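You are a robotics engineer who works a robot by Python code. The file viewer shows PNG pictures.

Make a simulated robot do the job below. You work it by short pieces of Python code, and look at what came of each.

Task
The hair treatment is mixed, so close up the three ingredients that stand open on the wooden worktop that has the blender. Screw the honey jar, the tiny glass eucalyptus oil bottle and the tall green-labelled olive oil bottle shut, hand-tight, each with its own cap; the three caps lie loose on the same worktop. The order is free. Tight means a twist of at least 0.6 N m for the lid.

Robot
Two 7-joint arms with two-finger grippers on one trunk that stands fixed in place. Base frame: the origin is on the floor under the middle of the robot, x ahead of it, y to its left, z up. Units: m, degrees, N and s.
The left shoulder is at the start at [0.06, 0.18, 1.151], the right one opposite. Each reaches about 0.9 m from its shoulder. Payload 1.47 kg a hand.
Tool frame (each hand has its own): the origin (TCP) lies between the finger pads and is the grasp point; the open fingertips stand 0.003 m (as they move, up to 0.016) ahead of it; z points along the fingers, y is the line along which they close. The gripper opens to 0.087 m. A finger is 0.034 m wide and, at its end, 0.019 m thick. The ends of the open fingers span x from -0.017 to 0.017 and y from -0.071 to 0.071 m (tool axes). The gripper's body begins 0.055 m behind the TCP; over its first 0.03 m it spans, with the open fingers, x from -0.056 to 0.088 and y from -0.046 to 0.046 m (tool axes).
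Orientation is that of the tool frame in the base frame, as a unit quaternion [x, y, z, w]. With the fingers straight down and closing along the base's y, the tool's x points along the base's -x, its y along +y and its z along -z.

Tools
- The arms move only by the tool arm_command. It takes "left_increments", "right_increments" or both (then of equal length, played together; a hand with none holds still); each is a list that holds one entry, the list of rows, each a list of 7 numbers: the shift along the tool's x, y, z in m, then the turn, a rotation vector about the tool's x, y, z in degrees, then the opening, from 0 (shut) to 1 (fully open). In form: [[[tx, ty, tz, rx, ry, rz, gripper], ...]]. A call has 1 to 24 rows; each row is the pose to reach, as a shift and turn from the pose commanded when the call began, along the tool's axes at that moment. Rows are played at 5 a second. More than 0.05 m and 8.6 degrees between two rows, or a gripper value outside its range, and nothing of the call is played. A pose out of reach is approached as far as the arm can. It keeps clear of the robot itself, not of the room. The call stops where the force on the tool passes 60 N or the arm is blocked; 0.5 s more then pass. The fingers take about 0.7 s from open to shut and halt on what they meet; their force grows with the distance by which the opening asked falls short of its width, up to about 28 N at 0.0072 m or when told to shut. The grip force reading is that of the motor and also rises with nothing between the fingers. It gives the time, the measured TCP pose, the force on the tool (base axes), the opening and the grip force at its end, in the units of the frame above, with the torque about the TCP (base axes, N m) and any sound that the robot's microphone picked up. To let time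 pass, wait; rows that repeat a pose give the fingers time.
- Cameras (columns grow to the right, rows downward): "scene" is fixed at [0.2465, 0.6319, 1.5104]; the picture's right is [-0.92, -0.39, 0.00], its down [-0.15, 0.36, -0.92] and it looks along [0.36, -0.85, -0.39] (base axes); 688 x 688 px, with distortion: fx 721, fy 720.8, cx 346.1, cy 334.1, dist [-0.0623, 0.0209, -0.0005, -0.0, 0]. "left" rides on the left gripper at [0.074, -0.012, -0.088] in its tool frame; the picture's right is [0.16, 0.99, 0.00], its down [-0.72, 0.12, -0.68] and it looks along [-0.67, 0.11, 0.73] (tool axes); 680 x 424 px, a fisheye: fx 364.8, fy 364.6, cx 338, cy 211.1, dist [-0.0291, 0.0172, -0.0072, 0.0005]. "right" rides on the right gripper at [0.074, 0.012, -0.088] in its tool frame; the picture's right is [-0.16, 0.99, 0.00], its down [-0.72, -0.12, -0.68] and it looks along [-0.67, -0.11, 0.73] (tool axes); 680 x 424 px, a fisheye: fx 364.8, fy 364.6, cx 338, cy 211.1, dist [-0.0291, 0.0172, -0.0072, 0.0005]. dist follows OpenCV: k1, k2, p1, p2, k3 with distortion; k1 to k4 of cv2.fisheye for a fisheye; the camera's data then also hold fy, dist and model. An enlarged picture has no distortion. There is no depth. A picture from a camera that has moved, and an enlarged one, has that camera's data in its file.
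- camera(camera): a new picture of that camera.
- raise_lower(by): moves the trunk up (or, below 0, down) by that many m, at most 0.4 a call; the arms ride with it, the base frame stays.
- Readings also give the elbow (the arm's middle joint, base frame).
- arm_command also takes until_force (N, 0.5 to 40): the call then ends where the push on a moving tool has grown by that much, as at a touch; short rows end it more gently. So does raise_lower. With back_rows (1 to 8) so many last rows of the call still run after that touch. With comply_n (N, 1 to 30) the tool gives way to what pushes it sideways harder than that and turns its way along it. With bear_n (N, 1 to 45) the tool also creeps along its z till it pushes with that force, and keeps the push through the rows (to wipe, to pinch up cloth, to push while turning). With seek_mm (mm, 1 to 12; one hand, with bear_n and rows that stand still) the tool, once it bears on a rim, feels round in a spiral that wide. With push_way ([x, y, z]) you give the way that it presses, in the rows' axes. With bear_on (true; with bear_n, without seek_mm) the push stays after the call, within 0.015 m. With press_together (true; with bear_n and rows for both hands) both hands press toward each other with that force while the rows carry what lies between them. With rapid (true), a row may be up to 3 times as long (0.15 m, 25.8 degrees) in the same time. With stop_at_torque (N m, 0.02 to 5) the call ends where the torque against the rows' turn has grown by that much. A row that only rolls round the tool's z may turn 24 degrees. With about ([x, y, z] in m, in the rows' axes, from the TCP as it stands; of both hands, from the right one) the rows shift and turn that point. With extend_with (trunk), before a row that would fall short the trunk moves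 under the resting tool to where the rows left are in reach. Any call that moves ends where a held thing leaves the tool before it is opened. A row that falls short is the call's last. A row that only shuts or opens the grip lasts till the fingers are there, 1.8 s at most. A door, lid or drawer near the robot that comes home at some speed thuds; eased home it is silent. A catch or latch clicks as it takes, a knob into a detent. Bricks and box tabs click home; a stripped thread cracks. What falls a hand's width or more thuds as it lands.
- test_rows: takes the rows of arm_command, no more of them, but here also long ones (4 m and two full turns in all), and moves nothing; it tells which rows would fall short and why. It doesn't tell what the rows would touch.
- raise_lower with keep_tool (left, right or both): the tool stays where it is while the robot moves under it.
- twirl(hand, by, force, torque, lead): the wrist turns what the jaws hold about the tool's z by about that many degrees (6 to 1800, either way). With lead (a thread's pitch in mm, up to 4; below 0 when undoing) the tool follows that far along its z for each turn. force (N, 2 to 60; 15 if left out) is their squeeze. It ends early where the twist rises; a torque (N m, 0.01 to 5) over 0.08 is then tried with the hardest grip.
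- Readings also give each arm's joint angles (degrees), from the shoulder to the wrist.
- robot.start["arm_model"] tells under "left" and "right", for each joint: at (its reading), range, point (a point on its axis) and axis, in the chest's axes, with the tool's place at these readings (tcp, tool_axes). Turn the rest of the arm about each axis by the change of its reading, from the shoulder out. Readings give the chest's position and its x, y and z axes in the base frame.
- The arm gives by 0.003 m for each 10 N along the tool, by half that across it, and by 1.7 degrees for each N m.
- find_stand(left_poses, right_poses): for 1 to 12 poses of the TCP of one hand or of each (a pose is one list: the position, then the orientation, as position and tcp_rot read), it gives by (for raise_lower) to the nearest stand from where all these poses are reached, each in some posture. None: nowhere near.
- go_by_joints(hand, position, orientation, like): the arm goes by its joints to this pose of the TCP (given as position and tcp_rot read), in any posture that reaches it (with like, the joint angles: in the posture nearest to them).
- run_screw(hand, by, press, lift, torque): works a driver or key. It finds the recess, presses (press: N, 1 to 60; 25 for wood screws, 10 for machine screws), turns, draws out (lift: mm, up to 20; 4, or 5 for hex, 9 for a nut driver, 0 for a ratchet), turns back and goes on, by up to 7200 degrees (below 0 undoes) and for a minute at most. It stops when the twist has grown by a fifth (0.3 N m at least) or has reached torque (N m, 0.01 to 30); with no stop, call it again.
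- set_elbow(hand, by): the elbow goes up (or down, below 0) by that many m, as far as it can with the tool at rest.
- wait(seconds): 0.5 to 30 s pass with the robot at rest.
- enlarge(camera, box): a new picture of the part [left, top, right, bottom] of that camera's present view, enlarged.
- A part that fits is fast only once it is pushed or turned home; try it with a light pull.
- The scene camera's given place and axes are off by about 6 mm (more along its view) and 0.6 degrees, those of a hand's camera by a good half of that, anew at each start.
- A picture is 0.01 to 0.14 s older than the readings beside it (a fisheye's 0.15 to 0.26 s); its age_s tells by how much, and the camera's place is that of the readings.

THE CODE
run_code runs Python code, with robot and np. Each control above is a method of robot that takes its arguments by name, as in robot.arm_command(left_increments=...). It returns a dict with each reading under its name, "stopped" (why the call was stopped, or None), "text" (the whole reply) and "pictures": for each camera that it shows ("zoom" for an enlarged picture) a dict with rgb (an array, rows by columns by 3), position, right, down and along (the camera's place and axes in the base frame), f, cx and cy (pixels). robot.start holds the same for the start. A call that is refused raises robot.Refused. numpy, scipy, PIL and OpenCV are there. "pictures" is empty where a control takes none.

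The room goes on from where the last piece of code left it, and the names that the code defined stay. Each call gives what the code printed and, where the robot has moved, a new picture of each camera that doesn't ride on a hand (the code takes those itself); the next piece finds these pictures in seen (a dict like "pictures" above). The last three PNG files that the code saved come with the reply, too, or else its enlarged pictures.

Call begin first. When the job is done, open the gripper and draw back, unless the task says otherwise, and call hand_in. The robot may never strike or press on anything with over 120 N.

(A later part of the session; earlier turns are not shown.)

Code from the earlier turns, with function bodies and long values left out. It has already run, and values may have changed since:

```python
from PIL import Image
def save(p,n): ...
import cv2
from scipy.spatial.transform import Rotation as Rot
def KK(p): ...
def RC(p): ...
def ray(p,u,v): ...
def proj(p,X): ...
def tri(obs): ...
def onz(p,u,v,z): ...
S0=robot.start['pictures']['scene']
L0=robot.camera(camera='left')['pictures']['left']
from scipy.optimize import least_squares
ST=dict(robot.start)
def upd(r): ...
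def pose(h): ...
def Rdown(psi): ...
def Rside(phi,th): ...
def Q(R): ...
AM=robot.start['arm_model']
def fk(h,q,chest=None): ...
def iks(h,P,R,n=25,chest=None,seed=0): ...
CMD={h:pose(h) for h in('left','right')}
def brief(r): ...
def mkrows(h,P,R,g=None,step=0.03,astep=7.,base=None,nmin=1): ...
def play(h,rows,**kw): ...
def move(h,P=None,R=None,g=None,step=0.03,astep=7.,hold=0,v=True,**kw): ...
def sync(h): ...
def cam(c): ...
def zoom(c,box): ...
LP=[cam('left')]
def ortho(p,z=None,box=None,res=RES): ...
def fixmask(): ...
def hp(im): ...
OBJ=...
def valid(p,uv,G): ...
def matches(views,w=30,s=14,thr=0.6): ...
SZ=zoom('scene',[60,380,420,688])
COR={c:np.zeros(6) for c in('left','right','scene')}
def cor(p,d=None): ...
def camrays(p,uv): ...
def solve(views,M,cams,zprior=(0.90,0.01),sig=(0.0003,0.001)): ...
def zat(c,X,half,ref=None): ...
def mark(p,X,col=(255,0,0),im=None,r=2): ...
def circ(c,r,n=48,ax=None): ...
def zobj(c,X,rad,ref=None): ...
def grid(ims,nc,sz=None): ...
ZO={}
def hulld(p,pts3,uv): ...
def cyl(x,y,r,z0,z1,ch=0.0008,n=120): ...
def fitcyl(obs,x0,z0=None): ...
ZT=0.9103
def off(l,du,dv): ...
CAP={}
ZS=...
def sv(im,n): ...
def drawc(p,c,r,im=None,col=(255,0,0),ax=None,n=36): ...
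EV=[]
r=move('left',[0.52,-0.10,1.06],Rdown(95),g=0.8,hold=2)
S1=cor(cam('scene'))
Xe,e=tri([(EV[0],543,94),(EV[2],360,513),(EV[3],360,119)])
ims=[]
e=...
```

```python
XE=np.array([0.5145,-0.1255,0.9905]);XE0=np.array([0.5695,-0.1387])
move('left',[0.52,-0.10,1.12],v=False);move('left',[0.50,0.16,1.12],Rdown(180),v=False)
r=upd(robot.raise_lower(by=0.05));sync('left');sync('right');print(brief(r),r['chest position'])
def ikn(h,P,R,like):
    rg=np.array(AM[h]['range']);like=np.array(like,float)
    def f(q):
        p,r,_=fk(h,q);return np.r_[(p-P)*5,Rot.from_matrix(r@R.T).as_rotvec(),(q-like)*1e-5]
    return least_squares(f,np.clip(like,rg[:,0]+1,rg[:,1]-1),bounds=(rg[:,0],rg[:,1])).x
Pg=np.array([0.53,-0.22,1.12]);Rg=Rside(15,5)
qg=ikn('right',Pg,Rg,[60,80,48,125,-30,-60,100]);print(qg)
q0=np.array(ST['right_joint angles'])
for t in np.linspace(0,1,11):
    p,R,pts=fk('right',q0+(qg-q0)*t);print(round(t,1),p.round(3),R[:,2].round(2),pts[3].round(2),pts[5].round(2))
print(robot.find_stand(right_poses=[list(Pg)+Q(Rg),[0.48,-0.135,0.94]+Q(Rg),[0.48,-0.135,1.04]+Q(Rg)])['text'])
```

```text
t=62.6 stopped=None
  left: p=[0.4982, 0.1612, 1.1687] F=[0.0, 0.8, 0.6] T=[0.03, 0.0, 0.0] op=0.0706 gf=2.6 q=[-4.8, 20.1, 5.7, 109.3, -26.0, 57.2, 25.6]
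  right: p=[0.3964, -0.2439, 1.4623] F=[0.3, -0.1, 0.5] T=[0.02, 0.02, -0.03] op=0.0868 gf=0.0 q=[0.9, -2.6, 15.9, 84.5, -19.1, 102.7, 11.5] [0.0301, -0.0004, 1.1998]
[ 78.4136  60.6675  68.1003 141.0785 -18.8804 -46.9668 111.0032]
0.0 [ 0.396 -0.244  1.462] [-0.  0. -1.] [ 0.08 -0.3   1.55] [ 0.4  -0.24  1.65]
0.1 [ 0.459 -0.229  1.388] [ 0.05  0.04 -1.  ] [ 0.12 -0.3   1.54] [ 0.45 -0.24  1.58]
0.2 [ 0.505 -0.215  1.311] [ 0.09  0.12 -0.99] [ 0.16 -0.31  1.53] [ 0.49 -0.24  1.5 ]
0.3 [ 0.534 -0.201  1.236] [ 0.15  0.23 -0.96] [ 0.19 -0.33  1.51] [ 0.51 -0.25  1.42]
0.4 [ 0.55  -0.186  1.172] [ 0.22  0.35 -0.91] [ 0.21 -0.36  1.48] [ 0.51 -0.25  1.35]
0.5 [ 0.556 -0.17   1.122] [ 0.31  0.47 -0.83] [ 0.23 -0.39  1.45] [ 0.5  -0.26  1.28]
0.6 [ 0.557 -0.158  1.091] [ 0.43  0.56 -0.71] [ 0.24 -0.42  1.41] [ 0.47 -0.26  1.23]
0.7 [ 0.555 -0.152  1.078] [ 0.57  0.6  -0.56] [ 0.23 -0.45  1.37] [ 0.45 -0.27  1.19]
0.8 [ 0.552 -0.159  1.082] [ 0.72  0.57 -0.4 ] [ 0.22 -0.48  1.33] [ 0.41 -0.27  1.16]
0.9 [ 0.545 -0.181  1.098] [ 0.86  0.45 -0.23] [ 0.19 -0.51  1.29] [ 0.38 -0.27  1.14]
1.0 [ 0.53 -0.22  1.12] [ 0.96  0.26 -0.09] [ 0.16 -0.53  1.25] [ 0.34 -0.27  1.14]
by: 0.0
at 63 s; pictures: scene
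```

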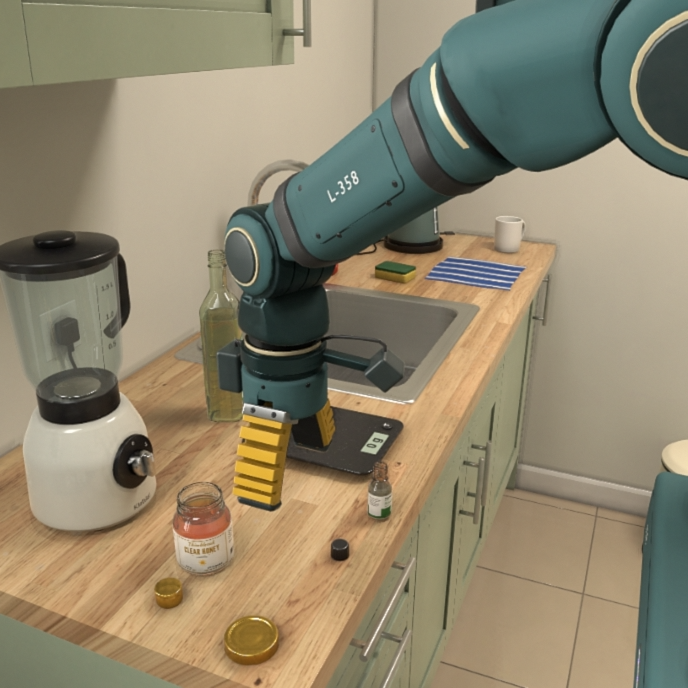

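```python
r=upd(robot.go_by_joints(hand='right',position=[0.57,-0.24,1.17],orientation=Q(Rside(15,5)),like=[70,70,65,133,-15,-45,105]));sync('right');sync('left');print(brief(r),r['right_elbow'])
RP=[cam('right')];save(RP[0],'a.png')
```

```text
t=66.5 stopped=None
  left: p=[0.4978, 0.1613, 1.1692] F=[-0.2, 0.3, -0.2] T=[-0.01, 0.03, 0.02] op=0.0706 gf=2.4 q=[-4.7, 20.3, 5.7, 109.4, -26.1, 57.0, 25.7]
  right: p=[0.5707, -0.24, 1.171] F=[0.2, 0.7, -0.1] T=[0.0, -0.02, 0.0] op=0.0868 gf=0.0 q=[78.7, 58.6, 77.2, 134.0, -7.9, -38.1, 107.1] [0.1575, -0.5275, 1.2705]
at 66 s; pictures: scene, a.png
```

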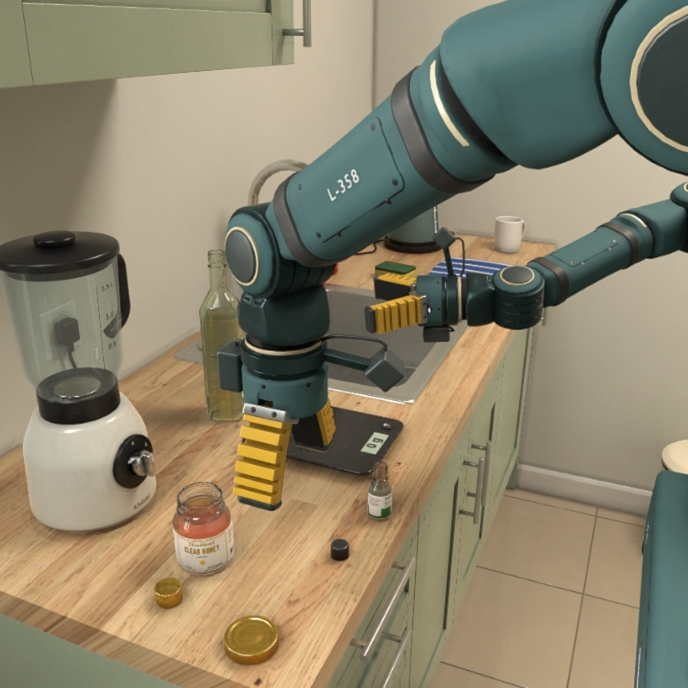

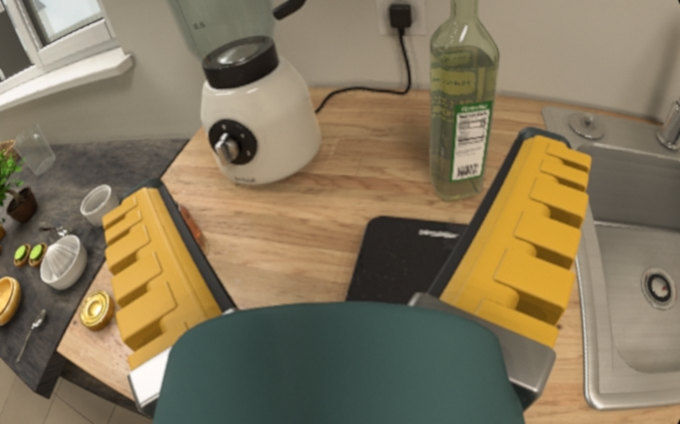

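```python
def test(h,P,R,g=None):
    rows=mkrows(h,P,R,g,step=0.05,astep=15)
    return robot.test_rows(**{h+'_increments':[rows]})['text']
for P,R in [([0.54,-0.15,1.10],Rside(30,20)),([0.52,-0.10,1.07],Rside(0,20)),([0.49,-0.13,1.05],Rside(15,5))]:
    print(test('right',P,R)[:300])
    r=move('right',P,R,hold=1);RP.append(cam('right'))
print(r['right_elbow'])
print(test('right',[0.475,-0.136,0.94],Rside(15,5)))
sv(grid([p['rgb'] for p in RP],2),'a.png')
```

```text
every row is in reach
t=67.7 stopped=None
  left: p=[0.4976, 0.159, 1.1703] F=[0.3, -0.1, -0.8] T=[-0.01, 0.01, 0.02] op=0.0706 gf=2.4 q=[-4.8, 20.2, 5.7, 109.4, -26.1, 57.0, 25.7]
  right: p=[0.5406, -0.1487, 1.1002] F=[0.0, 0.0, 0.1] T=[0.03, -0.04, -0.01] op=0.0868 gf=0.0 q=[66.7, 54.4, 65.6, 136.3, 0.9, -31.4, 102.4]
every row is in reach
t=69.3 stopped=None
  left: p=[0.4976, 0.1589, 1.1704] F=[-0.4, 0.4, 0.0] T=[0.0, -0.02, -0.02] op=0.0706 gf=2.3 q=[-4.8, 20.1, 5.7, 109.2, -26.0, 57.3, 25.6]
  right: p=[0.5185, -0.0995, 1.0702] F=[-0.2, -0.2, 0.0] T=[0.01, 0.02, 0.0] op=0.0868 gf=0.0 q=[43.5, 67.8, 58.0, 142.6, 11.5, -89.3, 107.6]
every row is in reach
t=70.4 stopped=None
  left: p=[0.4977, 0.1589, 1.1703] F=[-0.4, 0.2, -0.1] T=[0.04, -0.01, -0.01] op=0.0706 gf=2.7 q=[-4.8, 20.1, 5.7, 109.2, -26.0, 57.3, 25.6]
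  right: p=[0.4885, -0.1287, 1.0478] F=[-0.5, -0.1, -0.2] T=[0.01, -0.02, 0.03] op=0.0868 gf=0.0 q=[57.2, 67.5, 44.8, 145.9, -28.0, -74.5, 112.6]
[0.2689, -0.4775, 1.2128]
every row is in reach
at 70 s; pictures: scene, a.png
```

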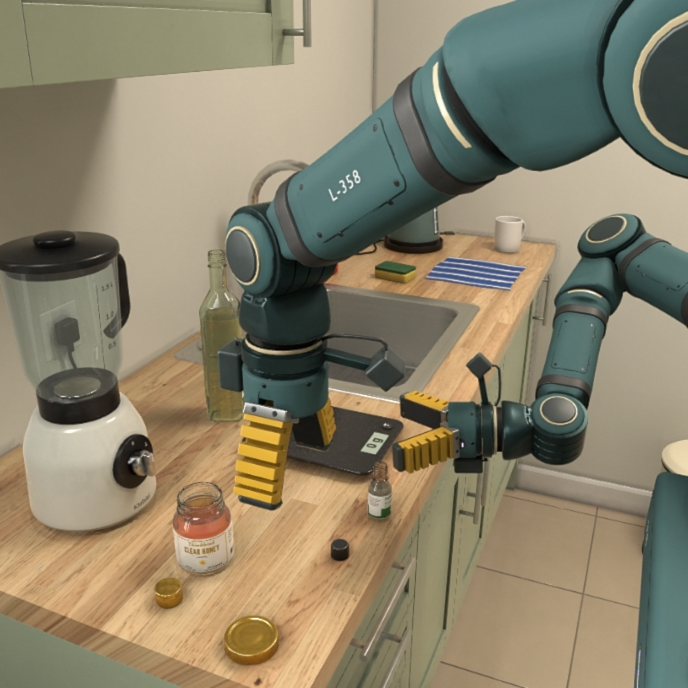

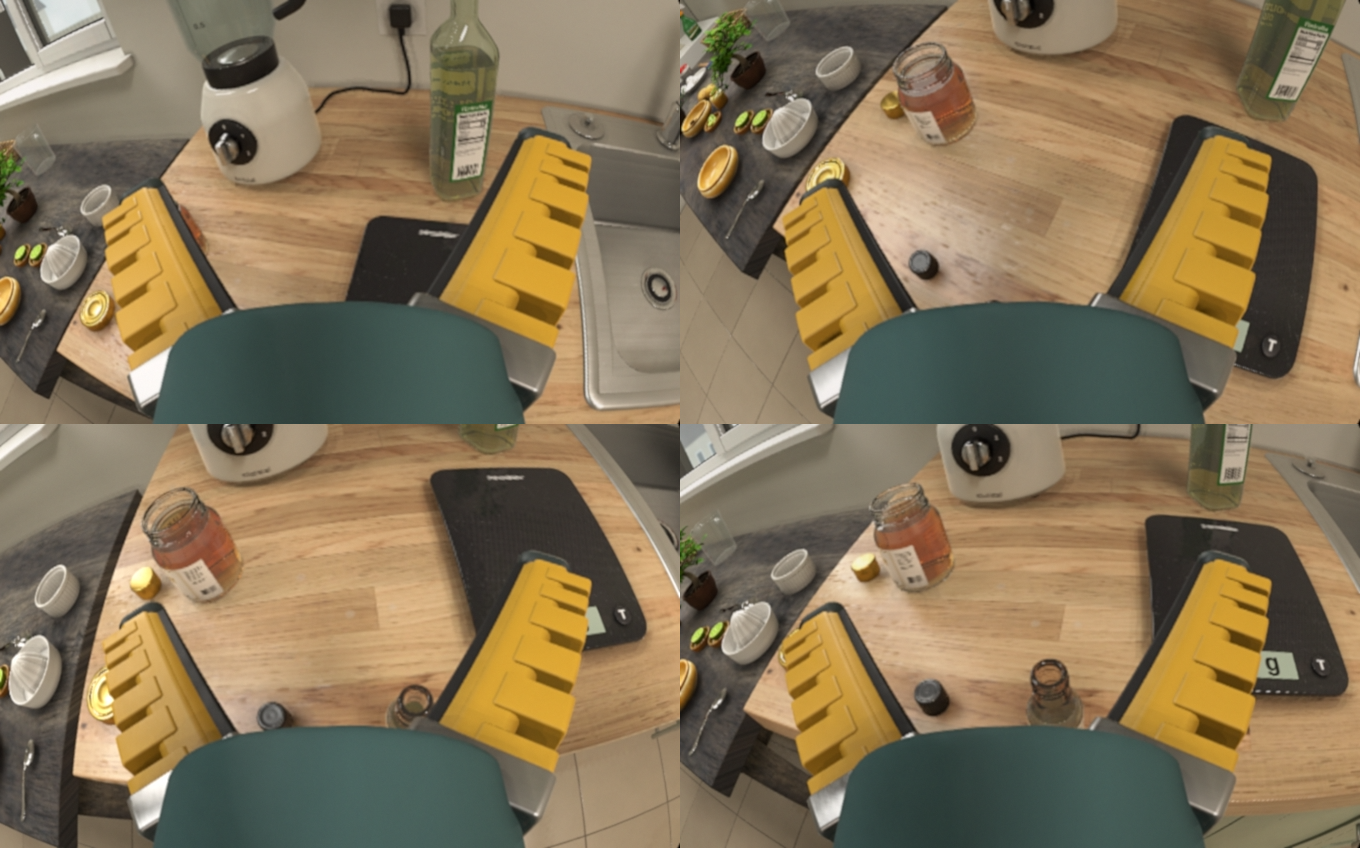

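```python
OBJ.append(((0.5145,-0.1255),0.022,0.088))
views2=[cor(p) for p in LP+[SZ]+RP]
M2,O2=matches(views2,s=16,thr=0.55)
print(len(M2),[int(((M2[:,0]==k)|(M2[:,1]==k)).sum()) for k in range(len(views2))])
x=solve(views2,M2,['left','scene','right'],zprior=(0.9103,0.0004),sig=(0.0005,0.0015))
COR['left']=x[1:7].copy();COR['scene']=x[7:13].copy();COR['right']=x[13:19].copy()
RE=Rside(15,5)
Pe=np.array([XE[0],XE[1],0.936])
move('right',Pe-RE[:,2]*0.03+[0,0,0.05],RE,v=False)
move('right',Pe-RE[:,2]*0.03,RE,step=0.01,hold=1,until_force=6)
p=cor(cam('right'));im=drawc(p,XE,0.0085);im=drawc(p,[XE[0],XE[1],ZT+0.002],0.0155,im);sv(im,'a.png')
p=zat('scene',Pe-RE[:,2]*0.06,110);save(p,'b.png')
```

```text
2681 [461, 570, 471, 555, 340, 486, 490, 555, 191, 516, 429, 298]
z 0.9102193620523583 0.00039109989228436283 med err 0.000243503252152563
left [-0.0052  0.0044 -0.0022  0.0021 -0.0006  0.0028] [0.0008 0.0019 0.0019 0.0005 0.0004 0.001 ]
scene [ 0.0006  0.0043 -0.0034 -0.0015 -0.0055 -0.0057] [0.0017 0.0028 0.0019 0.0019 0.0013 0.0026]
right [-0.0029  0.0007  0.0052  0.0001 -0.0009  0.0007] [0.0016 0.0018 0.0023 0.0008 0.0007 0.0011]
[[-0.2   0.7   1.88  0.25  0.22 -1.29]
 [-0.95 -0.44  0.56 -0.2  -0.2  -0.21]
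 [ 0.47 -0.57  1.54  0.12 -0.2   0.39]
 [ 0.62 -0.91 -2.03 -0.23 -0.34  0.76]
 [-0.71  0.64 -1.3  -0.07  0.52  0.65]
 [ 0.   -0.44  0.29  0.35  0.36  0.01]
 [ 0.38  1.34 -1.1  -0.17 -0.36 -0.25]
 [ 0.01  0.1  -0.08 -0.01 -0.04 -0.04]
 [-1.89 -1.02 -3.02 -0.04  0.54 -0.07]
 [ 1.88 -0.86 -1.58 -0.   -0.35  0.07]
 [ 1.52  0.3  -2.23 -0.25  0.53 -0.66]
 [-1.72  1.64  7.21  0.3  -0.74  0.68]]
t=73.8 stopped=None
  left: p=[0.498, 0.1592, 1.1702] F=[0.2, 0.6, -0.4] T=[0.02, -0.01, 0.04] op=0.0706 gf=2.9 q=[-4.8, 20.1, 5.7, 109.3, -26.0, 57.2, 25.6]
  right: p=[0.4862, -0.1317, 0.9381] F=[0.3, 0.0, 0.3] T=[0.01, -0.01, -0.05] op=0.0868 gf=0.0 q=[59.0, 80.9, 32.0, 133.8, -45.0, -73.1, 115.2]
at 74 s; pictures: scene, a.png, b.png
```

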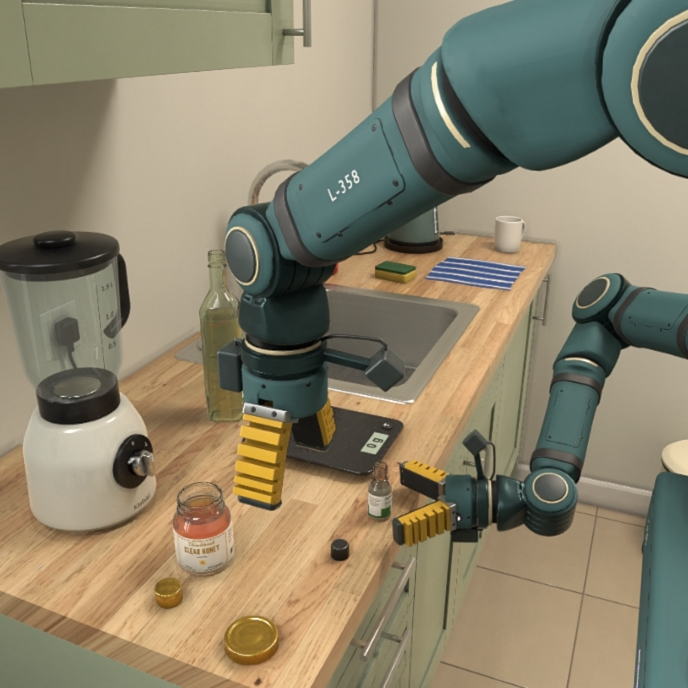

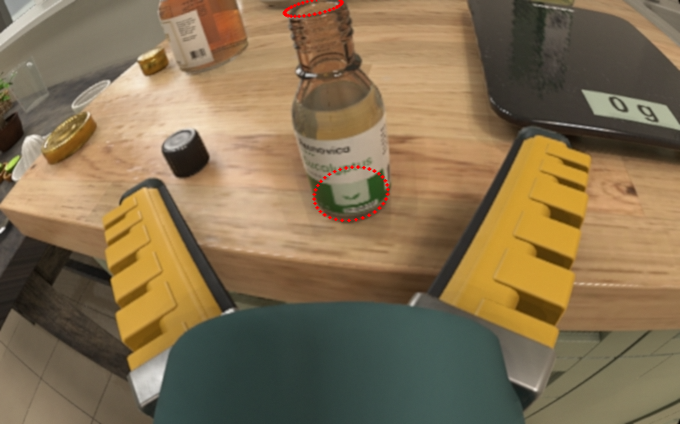

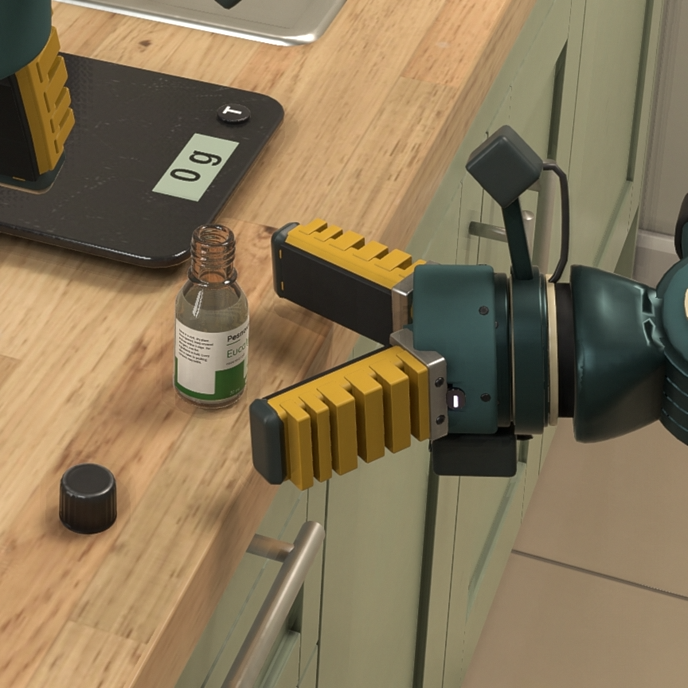

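```python
r=upd(robot.wait(seconds=0.5));print(brief(r));print(np.degrees(Rot.from_matrix(pose('right')[1]@RE.T).as_rotvec()))
p=cor(zoom('right',[220,0,460,240]));im=drawc(p,XE,0.0085);im=drawc(p,[XE[0],XE[1],ZT+0.002],0.0155,im);im=drawc(p,[XE[0],XE[1],ZT+0.043],0.0155,im,(0,255,0));im=drawc(p,[XE[0],XE[1],ZT+0.0605],0.0105,im,(0,255,255));sv(im,'a.png')
q=zobj('scene',[XE[0],XE[1],0.95],0.055);im=drawc(q,XE,0.0085);im=drawc(q,[XE[0],XE[1],ZT+0.002],0.0155,im);im=drawc(q,[XE[0],XE[1],ZT+0.0605],0.0105,im,(0,255,255));sv(im,'b.png')
```

```text
t=74.3 stopped=None
  left: p=[0.4979, 0.1592, 1.1702] F=[0.9, -0.4, -0.1] T=[0.0, 0.0, 0.03] op=0.0706 gf=3.0 q=[-4.8, 20.1, 5.7, 109.3, -26.0, 57.2, 25.6]
  right: p=[0.4861, -0.1316, 0.9381] F=[0.2, 0.0, 0.8] T=[0.01, -0.04, 0.01] op=0.0868 gf=0.1 q=[59.0, 80.9, 32.0, 133.9, -44.9, -73.1, 115.1]
[ 0.0742 -0.004  -0.2802]
at 74 s; pictures: scene, a.png, b.png
```

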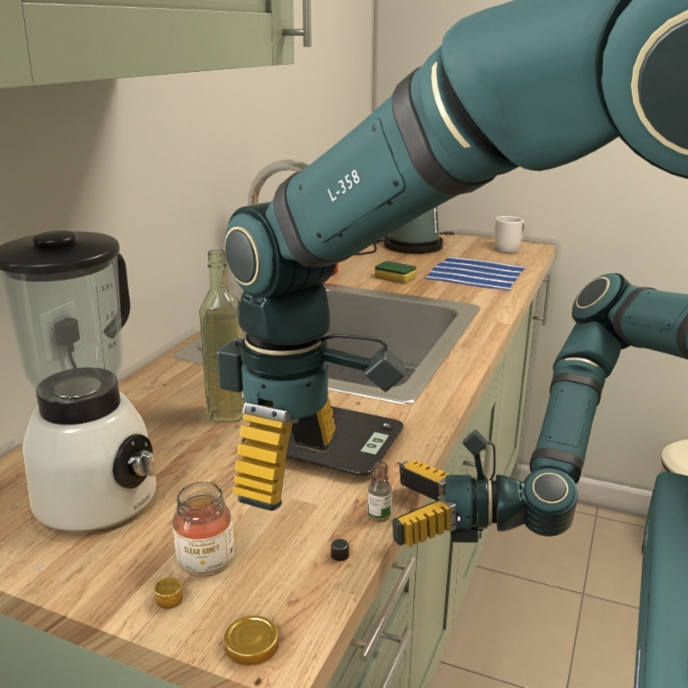

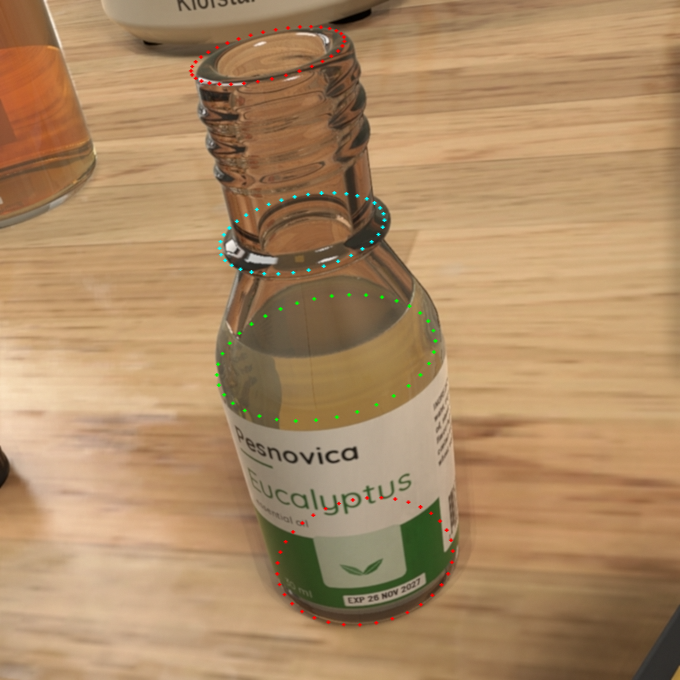

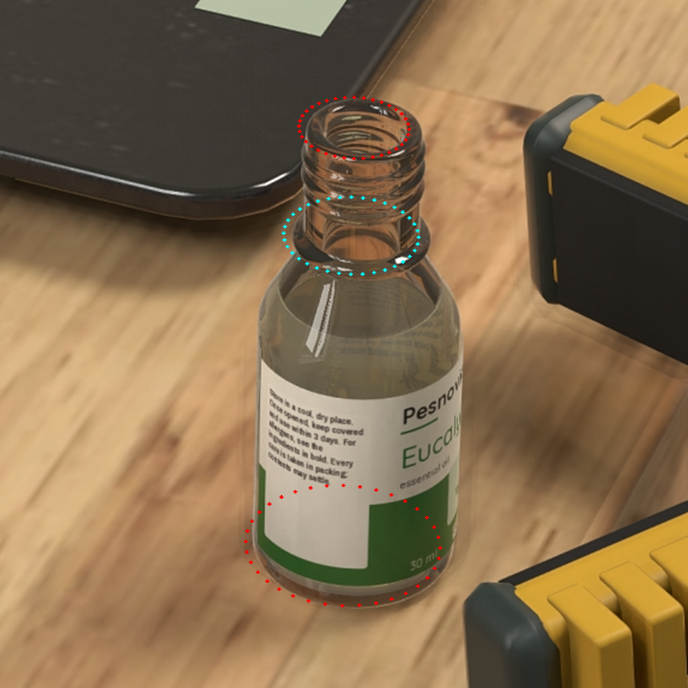

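```python
GM={}
def valid(p,uv,G):
    H,W=p['rgb'].shape[:2]
    m=np.ones((H,W),np.uint8)
    if p['cam']!='scene':
        fm=fixmask()
        if p['cam']=='right': fm=fm[:,::-1].copy()
        if p.get('model')=='fisheye': m=fm
        else:
            U=np.stack(np.meshgrid(np.arange(W),np.arange(H)),-1).reshape(-1,2);d=camrays(p,U)
            o=cv2.fisheye.projectPoints(d.reshape(-1,1,3),np.zeros(3),np.zeros(3),KK(L0),np.array(L0['dist']).reshape(4,1))[0].reshape(H,W,2).astype(np.float32)
            m=cv2.remap(fm,o[...,0],o[...,1],cv2.INTER_NEAREST)
    for (x,y),r,h in OBJ:
        a=np.linspace(0,2*np.pi,24);pts=np.array([[x+r*np.cos(t),y+r*np.sin(t),ZT+zz] for t in a for zz in(0,h)])
        if (((pts-np.array(p['position']))@RC(p))[:,2]>0.01).all(): cv2.fillConvexPoly(m,cv2.convexHull(proj(p,pts).astype(np.int32)),0)
    v=cv2.remap(m,uv[...,0],uv[...,1],cv2.INTER_NEAREST)>0
    return v&(G[...,0]>0.487)&(G[...,1]<0.175)&~((G[...,1]<-0.17)&(G[...,0]>0.53))
views3=[cor(p['z']) for p in LP[1:]]+[cor(SZ)]
M3,O3=matches(views3,s=10,thr=0.6)
print(len(M3))
x=solve(views3,M3,['left','scene'],zprior=(0.9103,0.0004),sig=(0.0003,0.001))
for tag,(cl,cs) in {'old':(COR['left'],COR['scene']),'new':(x[1:7],x[7:13])}.items():
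    print(tag,tri([(cor(EV[0],cl),543,94),(cor(EV[2],cl),360,513)]),tri([(cor(EV[0],cl),543,94),(cor(EV[2],cl),360,513),(cor(EV[3],cs),360,119)]))
```

```text
1088
z 0.910345939559399 0.0003970768255778012 med err 0.0001321463098102698
left [-0.004   0.0048 -0.0049  0.0016 -0.001   0.0049] [0.0008 0.0023 0.0025 0.0006 0.0004 0.0013]
scene [ 0.0009  0.0023 -0.0046 -0.0006 -0.0037 -0.0006] [0.0013 0.0032 0.0018 0.0024 0.0015 0.0034]
[[-0.48 -0.17  0.86 -0.01 -0.   -0.2 ]
 [ 0.52 -0.47  1.61  0.1  -0.22 -0.05]
 [ 0.76 -0.3  -1.41 -0.18 -0.19  0.23]
 [-1.06  0.19 -0.94 -0.12  0.39  0.29]
 [-0.49  0.15  0.76  0.21  0.26  0.02]
 [ 0.62  0.76 -1.03  0.01 -0.25 -0.24]
 [ 0.01  0.02 -0.05 -0.   -0.01 -0.  ]]
old (array([ 0.5144, -0.1254,  0.9904]), array([0.0011, 0.0011])) (array([ 0.5138, -0.1256,  0.9904]), array([0.0007, 0.0015, 0.001 ]))
new (array([ 0.5145, -0.126 ,  0.9897]), array([0.0005, 0.0005])) (array([ 0.5144, -0.1261,  0.9894]), array([0.0004, 0.0006, 0.0003]))
at 74 s; pictures: none, as the robot has not moved
```

```python
COR['left']=x[1:7].copy();COR['scene']=x[7:13].copy()
XE=np.array([0.5144,-0.126,0.9895])
def fine(h,P,R=None,tol=0.0006,n=3,**kw):
    P=np.array(P,float);R=CMD[h][1] if R is None else R
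    for i in range(n):
        pm,Rm=pose(h)
        if np.linalg.norm(pm-P)<tol and Rot.from_matrix(Rm.T@R).magnitude()<0.006: break
        sync(h);r=move(h,P,R,hold=1,v=False,**kw)
        if r['stopped']: print(r['stopped']);break
    pm,Rm=pose(h);print(h,'err mm',((pm-P)*1000).round(1),'deg',np.degrees(Rot.from_matrix(Rm@R.T).as_rotvec()).round(2))
Pe=np.array([XE[0],XE[1],0.9345])+RE[:,2]*0.001
sync('right');move('right',Pe,RE,g=0.7,step=0.008,until_force=5,v=False)
fine('right',Pe,RE)
move('right',g=0.47,hold=1)
p=cor(zoom('right',[200,0,500,300]));sv(p['rgb'],'a.png')
q=zobj('scene',[XE[0]-0.02,XE[1],0.95],0.08);save(q,'b.png')
```

```text
right err mm [2.  0.  1.4] deg [-0.02  0.06 -0.37]
t=78.7 stopped=None
  left: p=[0.4979, 0.1592, 1.1701] F=[-0.5, 0.7, 0.2] T=[-0.05, 0.01, -0.01] op=0.0706 gf=2.9 q=[-4.8, 20.1, 5.7, 109.3, -26.0, 57.2, 25.6]
  right: p=[0.5174, -0.1257, 0.9358] F=[-0.3, 1.5, -0.5] T=[0.0, 0.01, 0.02] op=0.0428 gf=4.1 q=[56.5, 81.5, 34.6, 129.4, -42.1, -70.5, 116.2]
at 79 s; pictures: scene, a.png, b.png
```

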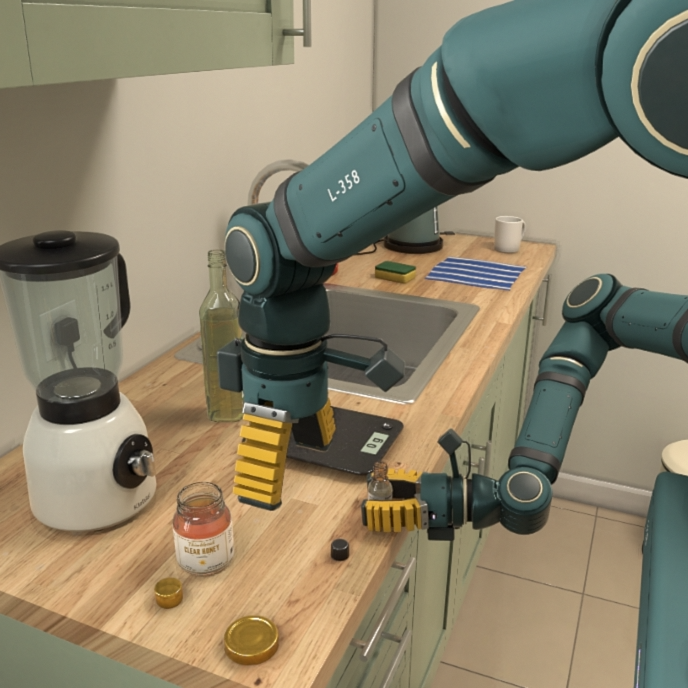

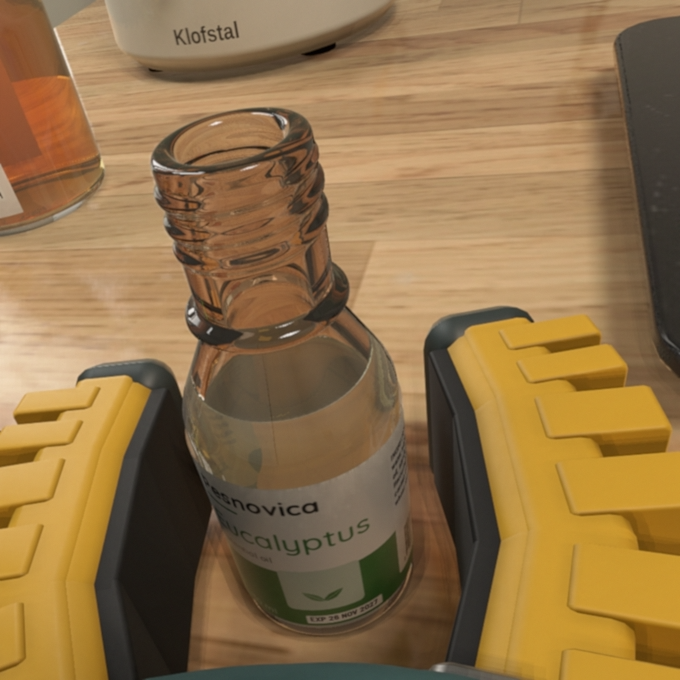

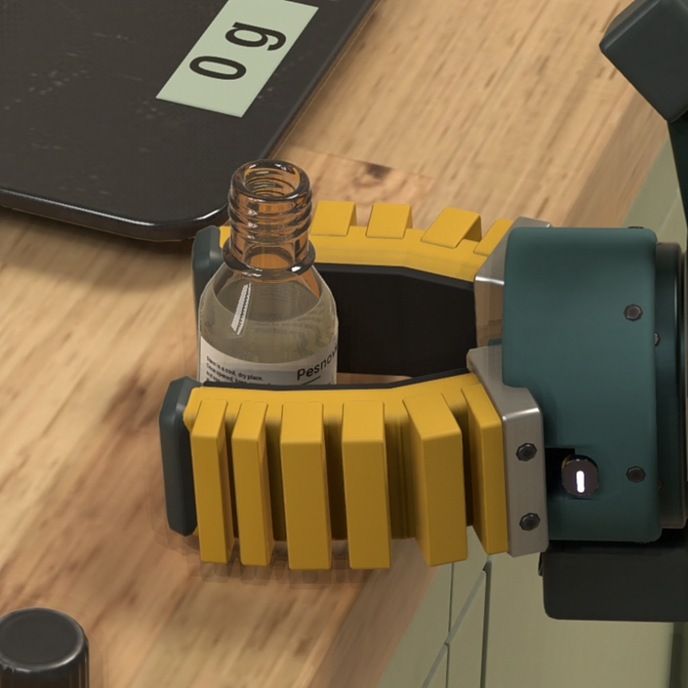

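```python
move('right',g=0.36,hold=1,v=False);move('right',g=0.0,hold=3)
r=upd(robot.wait(seconds=0.5))
p=cor(zoom('right',[200,0,500,300]));im=drawc(p,XE,0.0085);sv(im,'a.png')
q=zobj('scene',[XE[0]-0.02,XE[1],0.95],0.08);sv(drawc(q,XE,0.0085),'b.png')
for k in('lid','gold','black'): ZO[k]=[cor(p) for p in ZO[k]]
CAP['lid']=fitcyl([(ZO['lid'][0],[(111,355),(180,229),(355,166),(470,200),(529,330),(440,468),(275,526),(160,478)]),(ZO['lid'][1],off([(113,1060),(200,898),(385,840),(520,885),(581,1020),(520,1208),(290,1278),(160,1225)],0,688))],[0.56,0.141,0.029,0.015])
CAP['gold']=fitcyl([(ZO['gold'][0],off([(922,295),(960,242),(1035,221),(1110,250),(1144,372),(1100,428),(1030,447),(945,412)],688,0)),(ZO['gold'][1],off([(824,992),(900,878),(1065,822),(1180,860),(1228,1100),(1160,1215),(1010,1268),(880,1222)],688,688))],[0.679,0.121,0.015,0.02])
CAP['black']=fitcyl([(ZO['black'][0],off([(1637,375),(1660,270),(1755,210),(1840,250),(1873,325),(1840,440),(1750,485),(1670,455)],1376,0)),(ZO['black'][1],off([(1587,1000),(1640,912),(1730,886),(1820,912),(1865,1000),(1866,1145),(1810,1213),(1725,1234),(1630,1205),(1584,1140)],1376,688))],[0.53,-0.03,0.011,0.018])
c=CAP['black']
print(test('left',[c[0],c[1],1.06],Rdown(100)))
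```

```text
t=81.1 stopped=None
  left: p=[0.498, 0.1592, 1.1701] F=[-0.6, 0.2, -0.1] T=[-0.01, -0.01, -0.03] op=0.0706 gf=2.4 q=[-4.8, 20.1, 5.7, 109.3, -26.0, 57.2, 25.6]
  right: p=[0.5174, -0.1257, 0.9357] F=[0.1, 0.0, 1.1] T=[0.0, 0.01, 0.01] op=0.0294 gf=27.2 q=[56.5, 81.5, 34.6, 129.3, -42.1, -70.5, 116.2]
[0.5595 0.141  0.0286 0.014 ] rms mm 0.45933548506012145
[0.6792 0.1212 0.0147 0.021 ] rms mm 0.657322430139096
[ 0.5297 -0.0281  0.0112  0.0182] rms mm 0.43790324563428934
every row is in reach
at 82 s; pictures: scene, a.png, b.png
```

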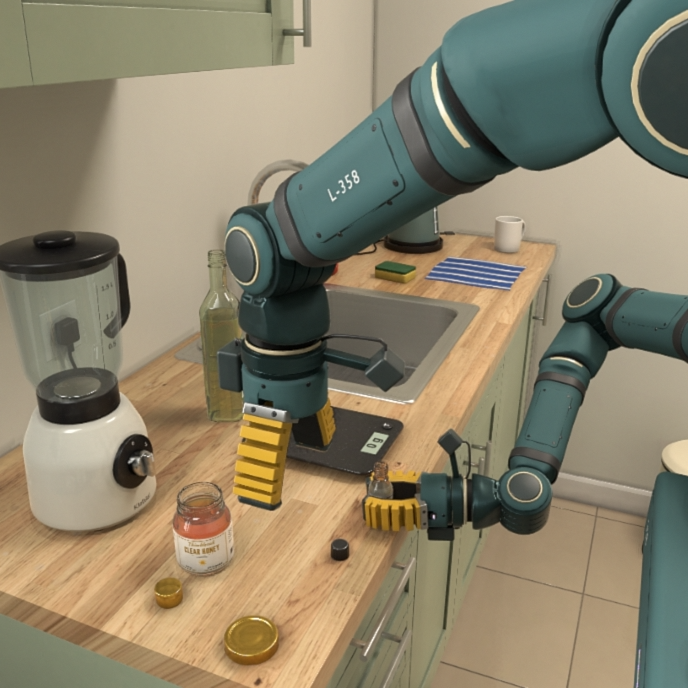

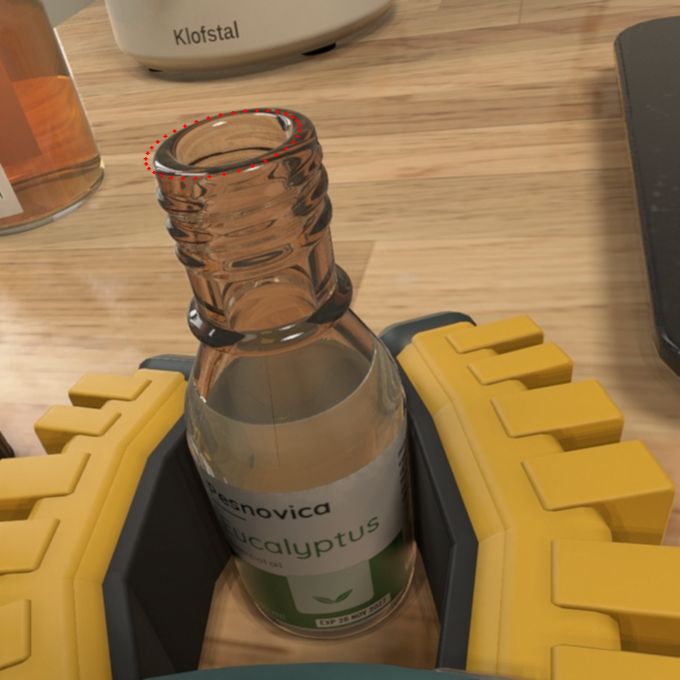

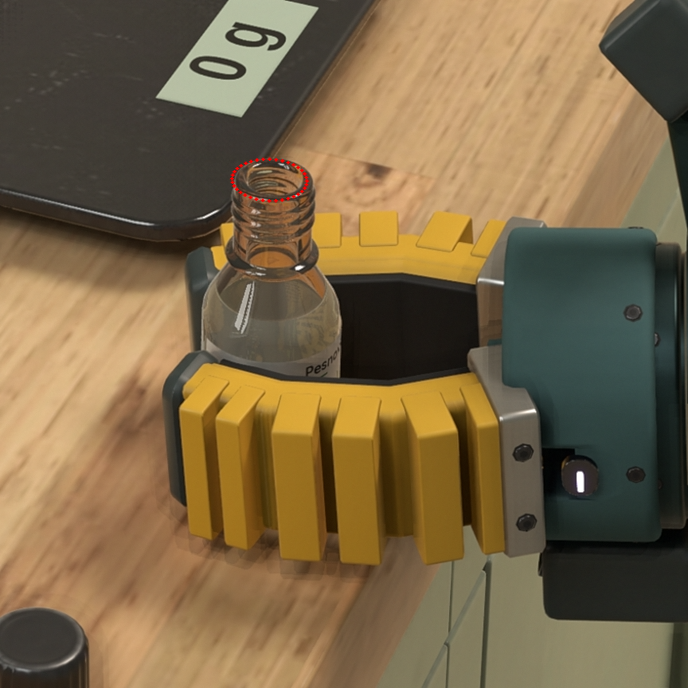

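```python
move('left',[0.53,-0.03,1.10],Rdown(100),g=0.5,v=False)
print(test('left',[XE[0],XE[1],1.035],Rdown(100)))
move('left',[XE[0],XE[1],1.08],v=False)
move('left',[XE[0],XE[1],1.035],step=0.012,hold=1)
T=np.array([XE[0],XE[1],1.035])
for i in range(5):
    pm,Rm=pose('left');print((pm-T)*1000,np.degrees(Rot.from_matrix(Rm@Rdown(100).T).as_rotvec()))
    sync('left');move('left',T,Rdown(100),hold=1,v=False)
upd(robot.wait(seconds=0.5));print((pose('left')[0]-T)*1000)
E1=zobj('left',XE,0.03);sv(drawc(E1,XE,0.0085),'a.png')
```

```text
every row is in reach
t=87.0 stopped=None
  left: p=[0.5145, -0.1268, 1.0361] F=[0.0, 0.6, -0.2] T=[-0.01, -0.04, -0.02] op=0.0447 gf=4.3 q=[-20.5, 57.2, 18.4, 89.7, -40.8, 54.4, -17.4]
  right: p=[0.5174, -0.1257, 0.9358] F=[-0.1, 0.5, -0.4] T=[0.01, 0.0, -0.02] op=0.0294 gf=27.2 q=[56.6, 81.6, 34.6, 129.4, -42.1, -70.5, 116.2]
[ 0.1 -0.8  1.1] [-0.0283  0.323   0.2274]
[-0.1 -0.2 -0.5] [ 0.116  -0.3964  0.1395]
[-0.1  0.  -0.6] [-0.0878  0.0737  0.2274]
[ 0.   0.5 -0.2] [ 0.0595  0.2493 -0.3448]
[ 0.7 -1.1 -0.5] [ 0.0595  0.2493 -0.3448]
[-0.6  0.7  0.2]
at 90 s; pictures: scene, a.png
```

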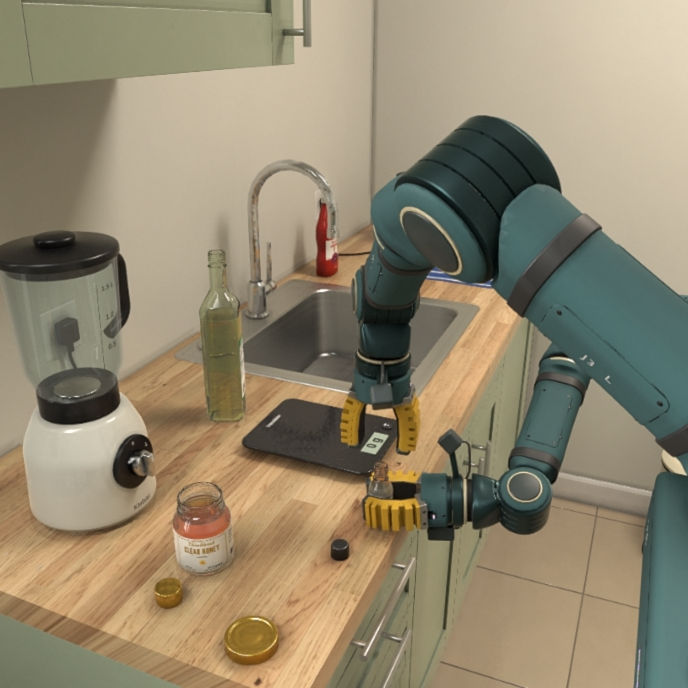

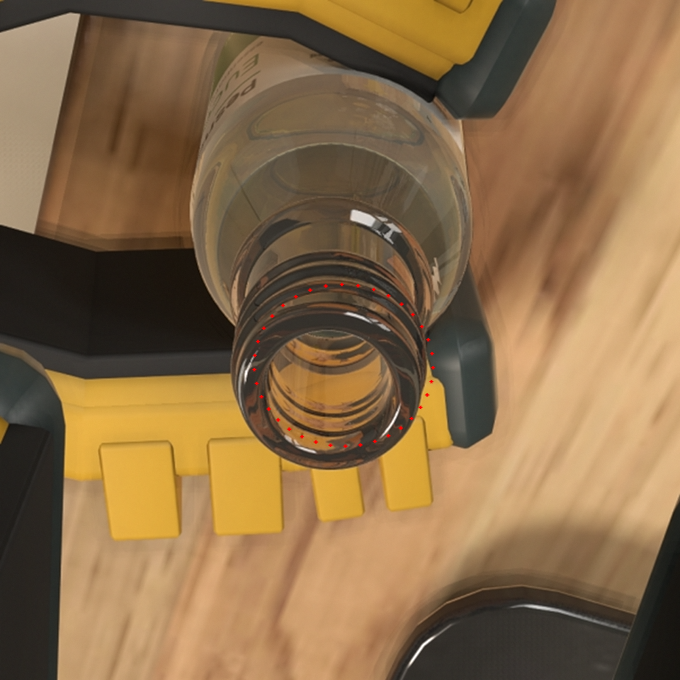

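```python
print('mouth by left',onz(E1,328,386,XE[2]))
c=CAP['black']
move('left',[XE[0],XE[1],1.06],v=False);move('left',[c[0],c[1],1.04],v=False)
move('left',[c[0],c[1],0.96],Rdown(100),g=0.48,step=0.015,hold=1,until_force=5);upd(robot.wait(seconds=0.5))
def drawcyl(p,x,y,r,z0,z1,im=None):
    im=drawc(p,[x,y,z0],r,im,(0,255,0));return drawc(p,[x,y,z1],r,im)
B1=zobj('left',[c[0],c[1],0.92],0.03);sv(drawcyl(B1,c[0],c[1],c[2],ZT,ZT+c[3]),'a.png')
```

```text
mouth by left [ 0.5136 -0.1283  0.9895]
t=95.6 stopped=None
  left: p=[0.529, -0.0292, 0.9602] F=[-0.3, 0.5, -1.0] T=[0.0, -0.02, -0.01] op=0.0435 gf=4.5 q=[-11.0, 57.4, 13.4, 98.1, -47.8, 43.1, -20.3]
  right: p=[0.5169, -0.1255, 0.9357] F=[0.0, -0.4, 1.7] T=[0.0, -0.01, 0.02] op=0.0294 gf=27.1 q=[56.6, 81.7, 34.5, 129.3, -42.3, -70.5, 116.2]
at 96 s; pictures: scene, a.png
```

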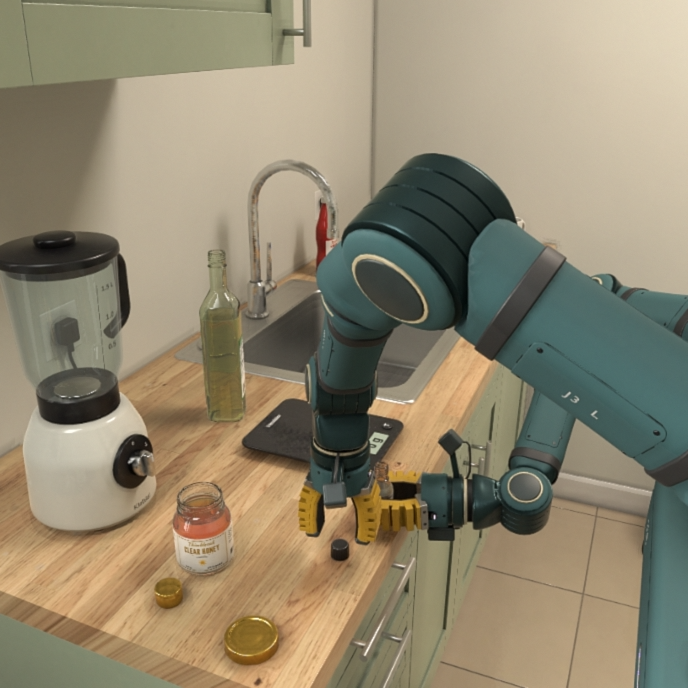

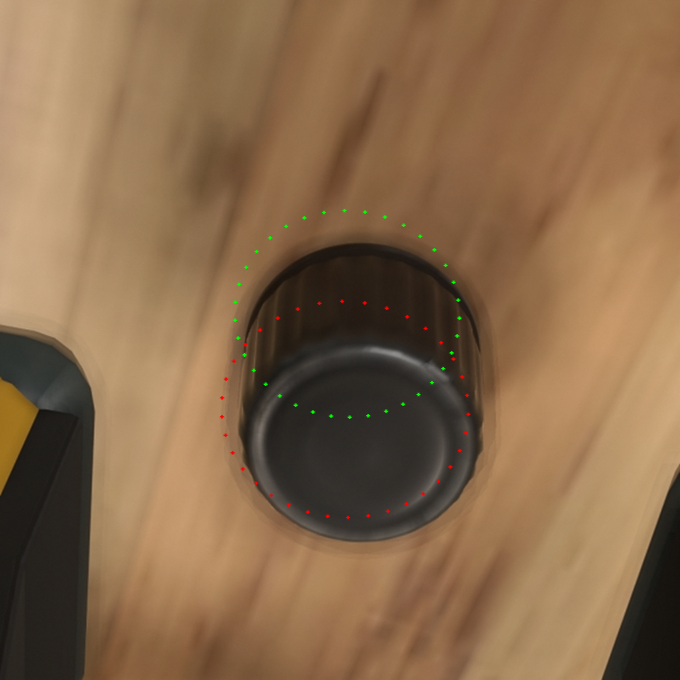

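```python
CV=[]
def shot(h='left',box=(170,0,510,260)):
    upd(robot.wait(seconds=0.5));return zoom(h,box)
CV.append(shot())
for P,psi in [([0.56,0.01,0.96],100),([0.56,0.01,0.96],15),([0.56,0.01,1.0],40),([0.565,0.02,0.96],190),([0.56,0.02,1.0],170)]:
    r=move('left',P,Rdown(psi),astep=8,v=False,hold=1);print(r['stopped'],r['left_position'],r['left_joint angles']);CV.append(shot())
move('left',[0.56,0.02,1.0],Rdown(100),v=False)
OBJ.append(((0.49,-0.13),0.06,0.06))
def matches(views,w=30,s=14,thr=0.6,st=30):
    O=[]
    for p in views:
        im,uv,G=ortho(p);O.append((hp(im),uv,valid(p,uv,G),im))
    M=[]
    for i in range(len(O)):
        for j in range(i+1,len(O)):
            A,ua,va,_=O[i];B,ub,vb,_=O[j];u0=ub[...,0].copy();u1=ub[...,1].copy()
            for r in range(w+s,A.shape[0]-w-s,st):
                for c in range(w+s,A.shape[1]-w-s,st):
                    if not(va[r-w:r+w+1,c-w:c+w+1].all() and vb[r-w:r+w+1,c-w:c+w+1].all()): continue
                    res=cv2.matchTemplate(B[r-w-s:r+w+s+1,c-w-s:c+w+s+1],A[r-w:r+w+1,c-w:c+w+1],cv2.TM_CCOEFF_NORMED)
                    a,b=np.unravel_index(res.argmax(),res.shape)
                    if res.max()<thr or min(a,b)==0 or max(a,b)==2*s: continue
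                    da=(res[a-1,b]-res[a+1,b])/(2*(res[a-1,b]+res[a+1,b]-2*res[a,b]));db=(res[a,b-1]-res[a,b+1])/(2*(res[a,b-1]+res[a,b+1]-2*res[a,b]))
                    q=[cv2.getRectSubPix(u,(1,1),(float(c+b+db-s),float(r+a+da-s)))[0,0] for u in(u0,u1)]
                    M.append((i,j,*ua[r,c],*q,res.max()))
    return np.array(M),O
views4=[cor(p['z']) for p in LP[1:]]+[cor(SZ)]+[cor(p) for p in CV]
M4,O4=matches(views4,w=22,s=12,thr=0.65,st=26)
print(len(M4),[int(((M4[:,0]==k)|(M4[:,1]==k)).sum()) for k in range(len(views4))])
x=solve(views4,M4,['left','scene'],zprior=(0.9103,0.0004),sig=(0.0006,0.0015))
sv(grid([p['rgb'] for p in CV],3),'a.png')
```

```text
None [0.5603, 0.0098, 0.9599] [-6.1, 57.1, 13.6, 95.0, -47.2, 44.6, -26.9]
None [0.5596, 0.0096, 0.9609] [4.6, 60.6, 28.8, 94.9, -61.2, 52.9, -104.1]
None [0.5593, 0.0115, 1.0011] [2.4, 55.1, 27.8, 96.1, -55.4, 54.0, -81.7]
None [0.5642, 0.02, 0.9604] [-18.6, 55.9, -5.3, 94.6, -25.0, 37.6, 46.6]
None [0.5591, 0.0202, 1.0009] [-16.3, 50.7, 0.0, 96.5, -29.4, 42.0, 30.2]
2663 [696, 640, 685, 516, 604, 525, 682, 56, 184, 105, 226, 150, 257]
z 0.910342322864959 0.00039644555432774776 med err 0.000134413481661084
left [-0.0042  0.0062 -0.0066  0.0012 -0.0012  0.0042] [0.0007 0.002  0.0021 0.0004 0.0004 0.0006]
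scene [ 0.0012  0.0002 -0.0054  0.0011 -0.004  -0.0016] [0.0016 0.0029 0.0019 0.002  0.0012 0.002 ]
[[-1.34 -0.2   0.98 -0.13  0.03 -0.08]
 [ 0.12 -0.72  1.56  0.18 -0.1   0.13]
 [ 0.38 -0.16 -1.66 -0.26  0.06  0.6 ]
 [-0.87  0.43 -1.29 -0.15  0.58  0.55]
 [ 0.35 -0.57  0.88  0.41  0.77  0.12]
 [-0.23  1.51 -1.29 -0.13 -0.35 -0.35]
 [ 0.03  0.   -0.12  0.01 -0.04 -0.02]
 [ 0.98 -0.77 -0.64 -0.89 -1.07  0.03]
 [ 0.28  0.16  0.15  0.19 -0.3   0.01]
 [-0.01  0.5   0.28  0.58 -0.01 -0.24]
 [-0.53  0.42 -0.76  0.01  0.41 -0.05]
 [ 0.41 -0.73  0.08 -0.7  -0.2  -0.01]
 [ 0.14  0.6   1.22  0.93  0.14 -0.58]]
at 111 s; pictures: scene, a.png
```

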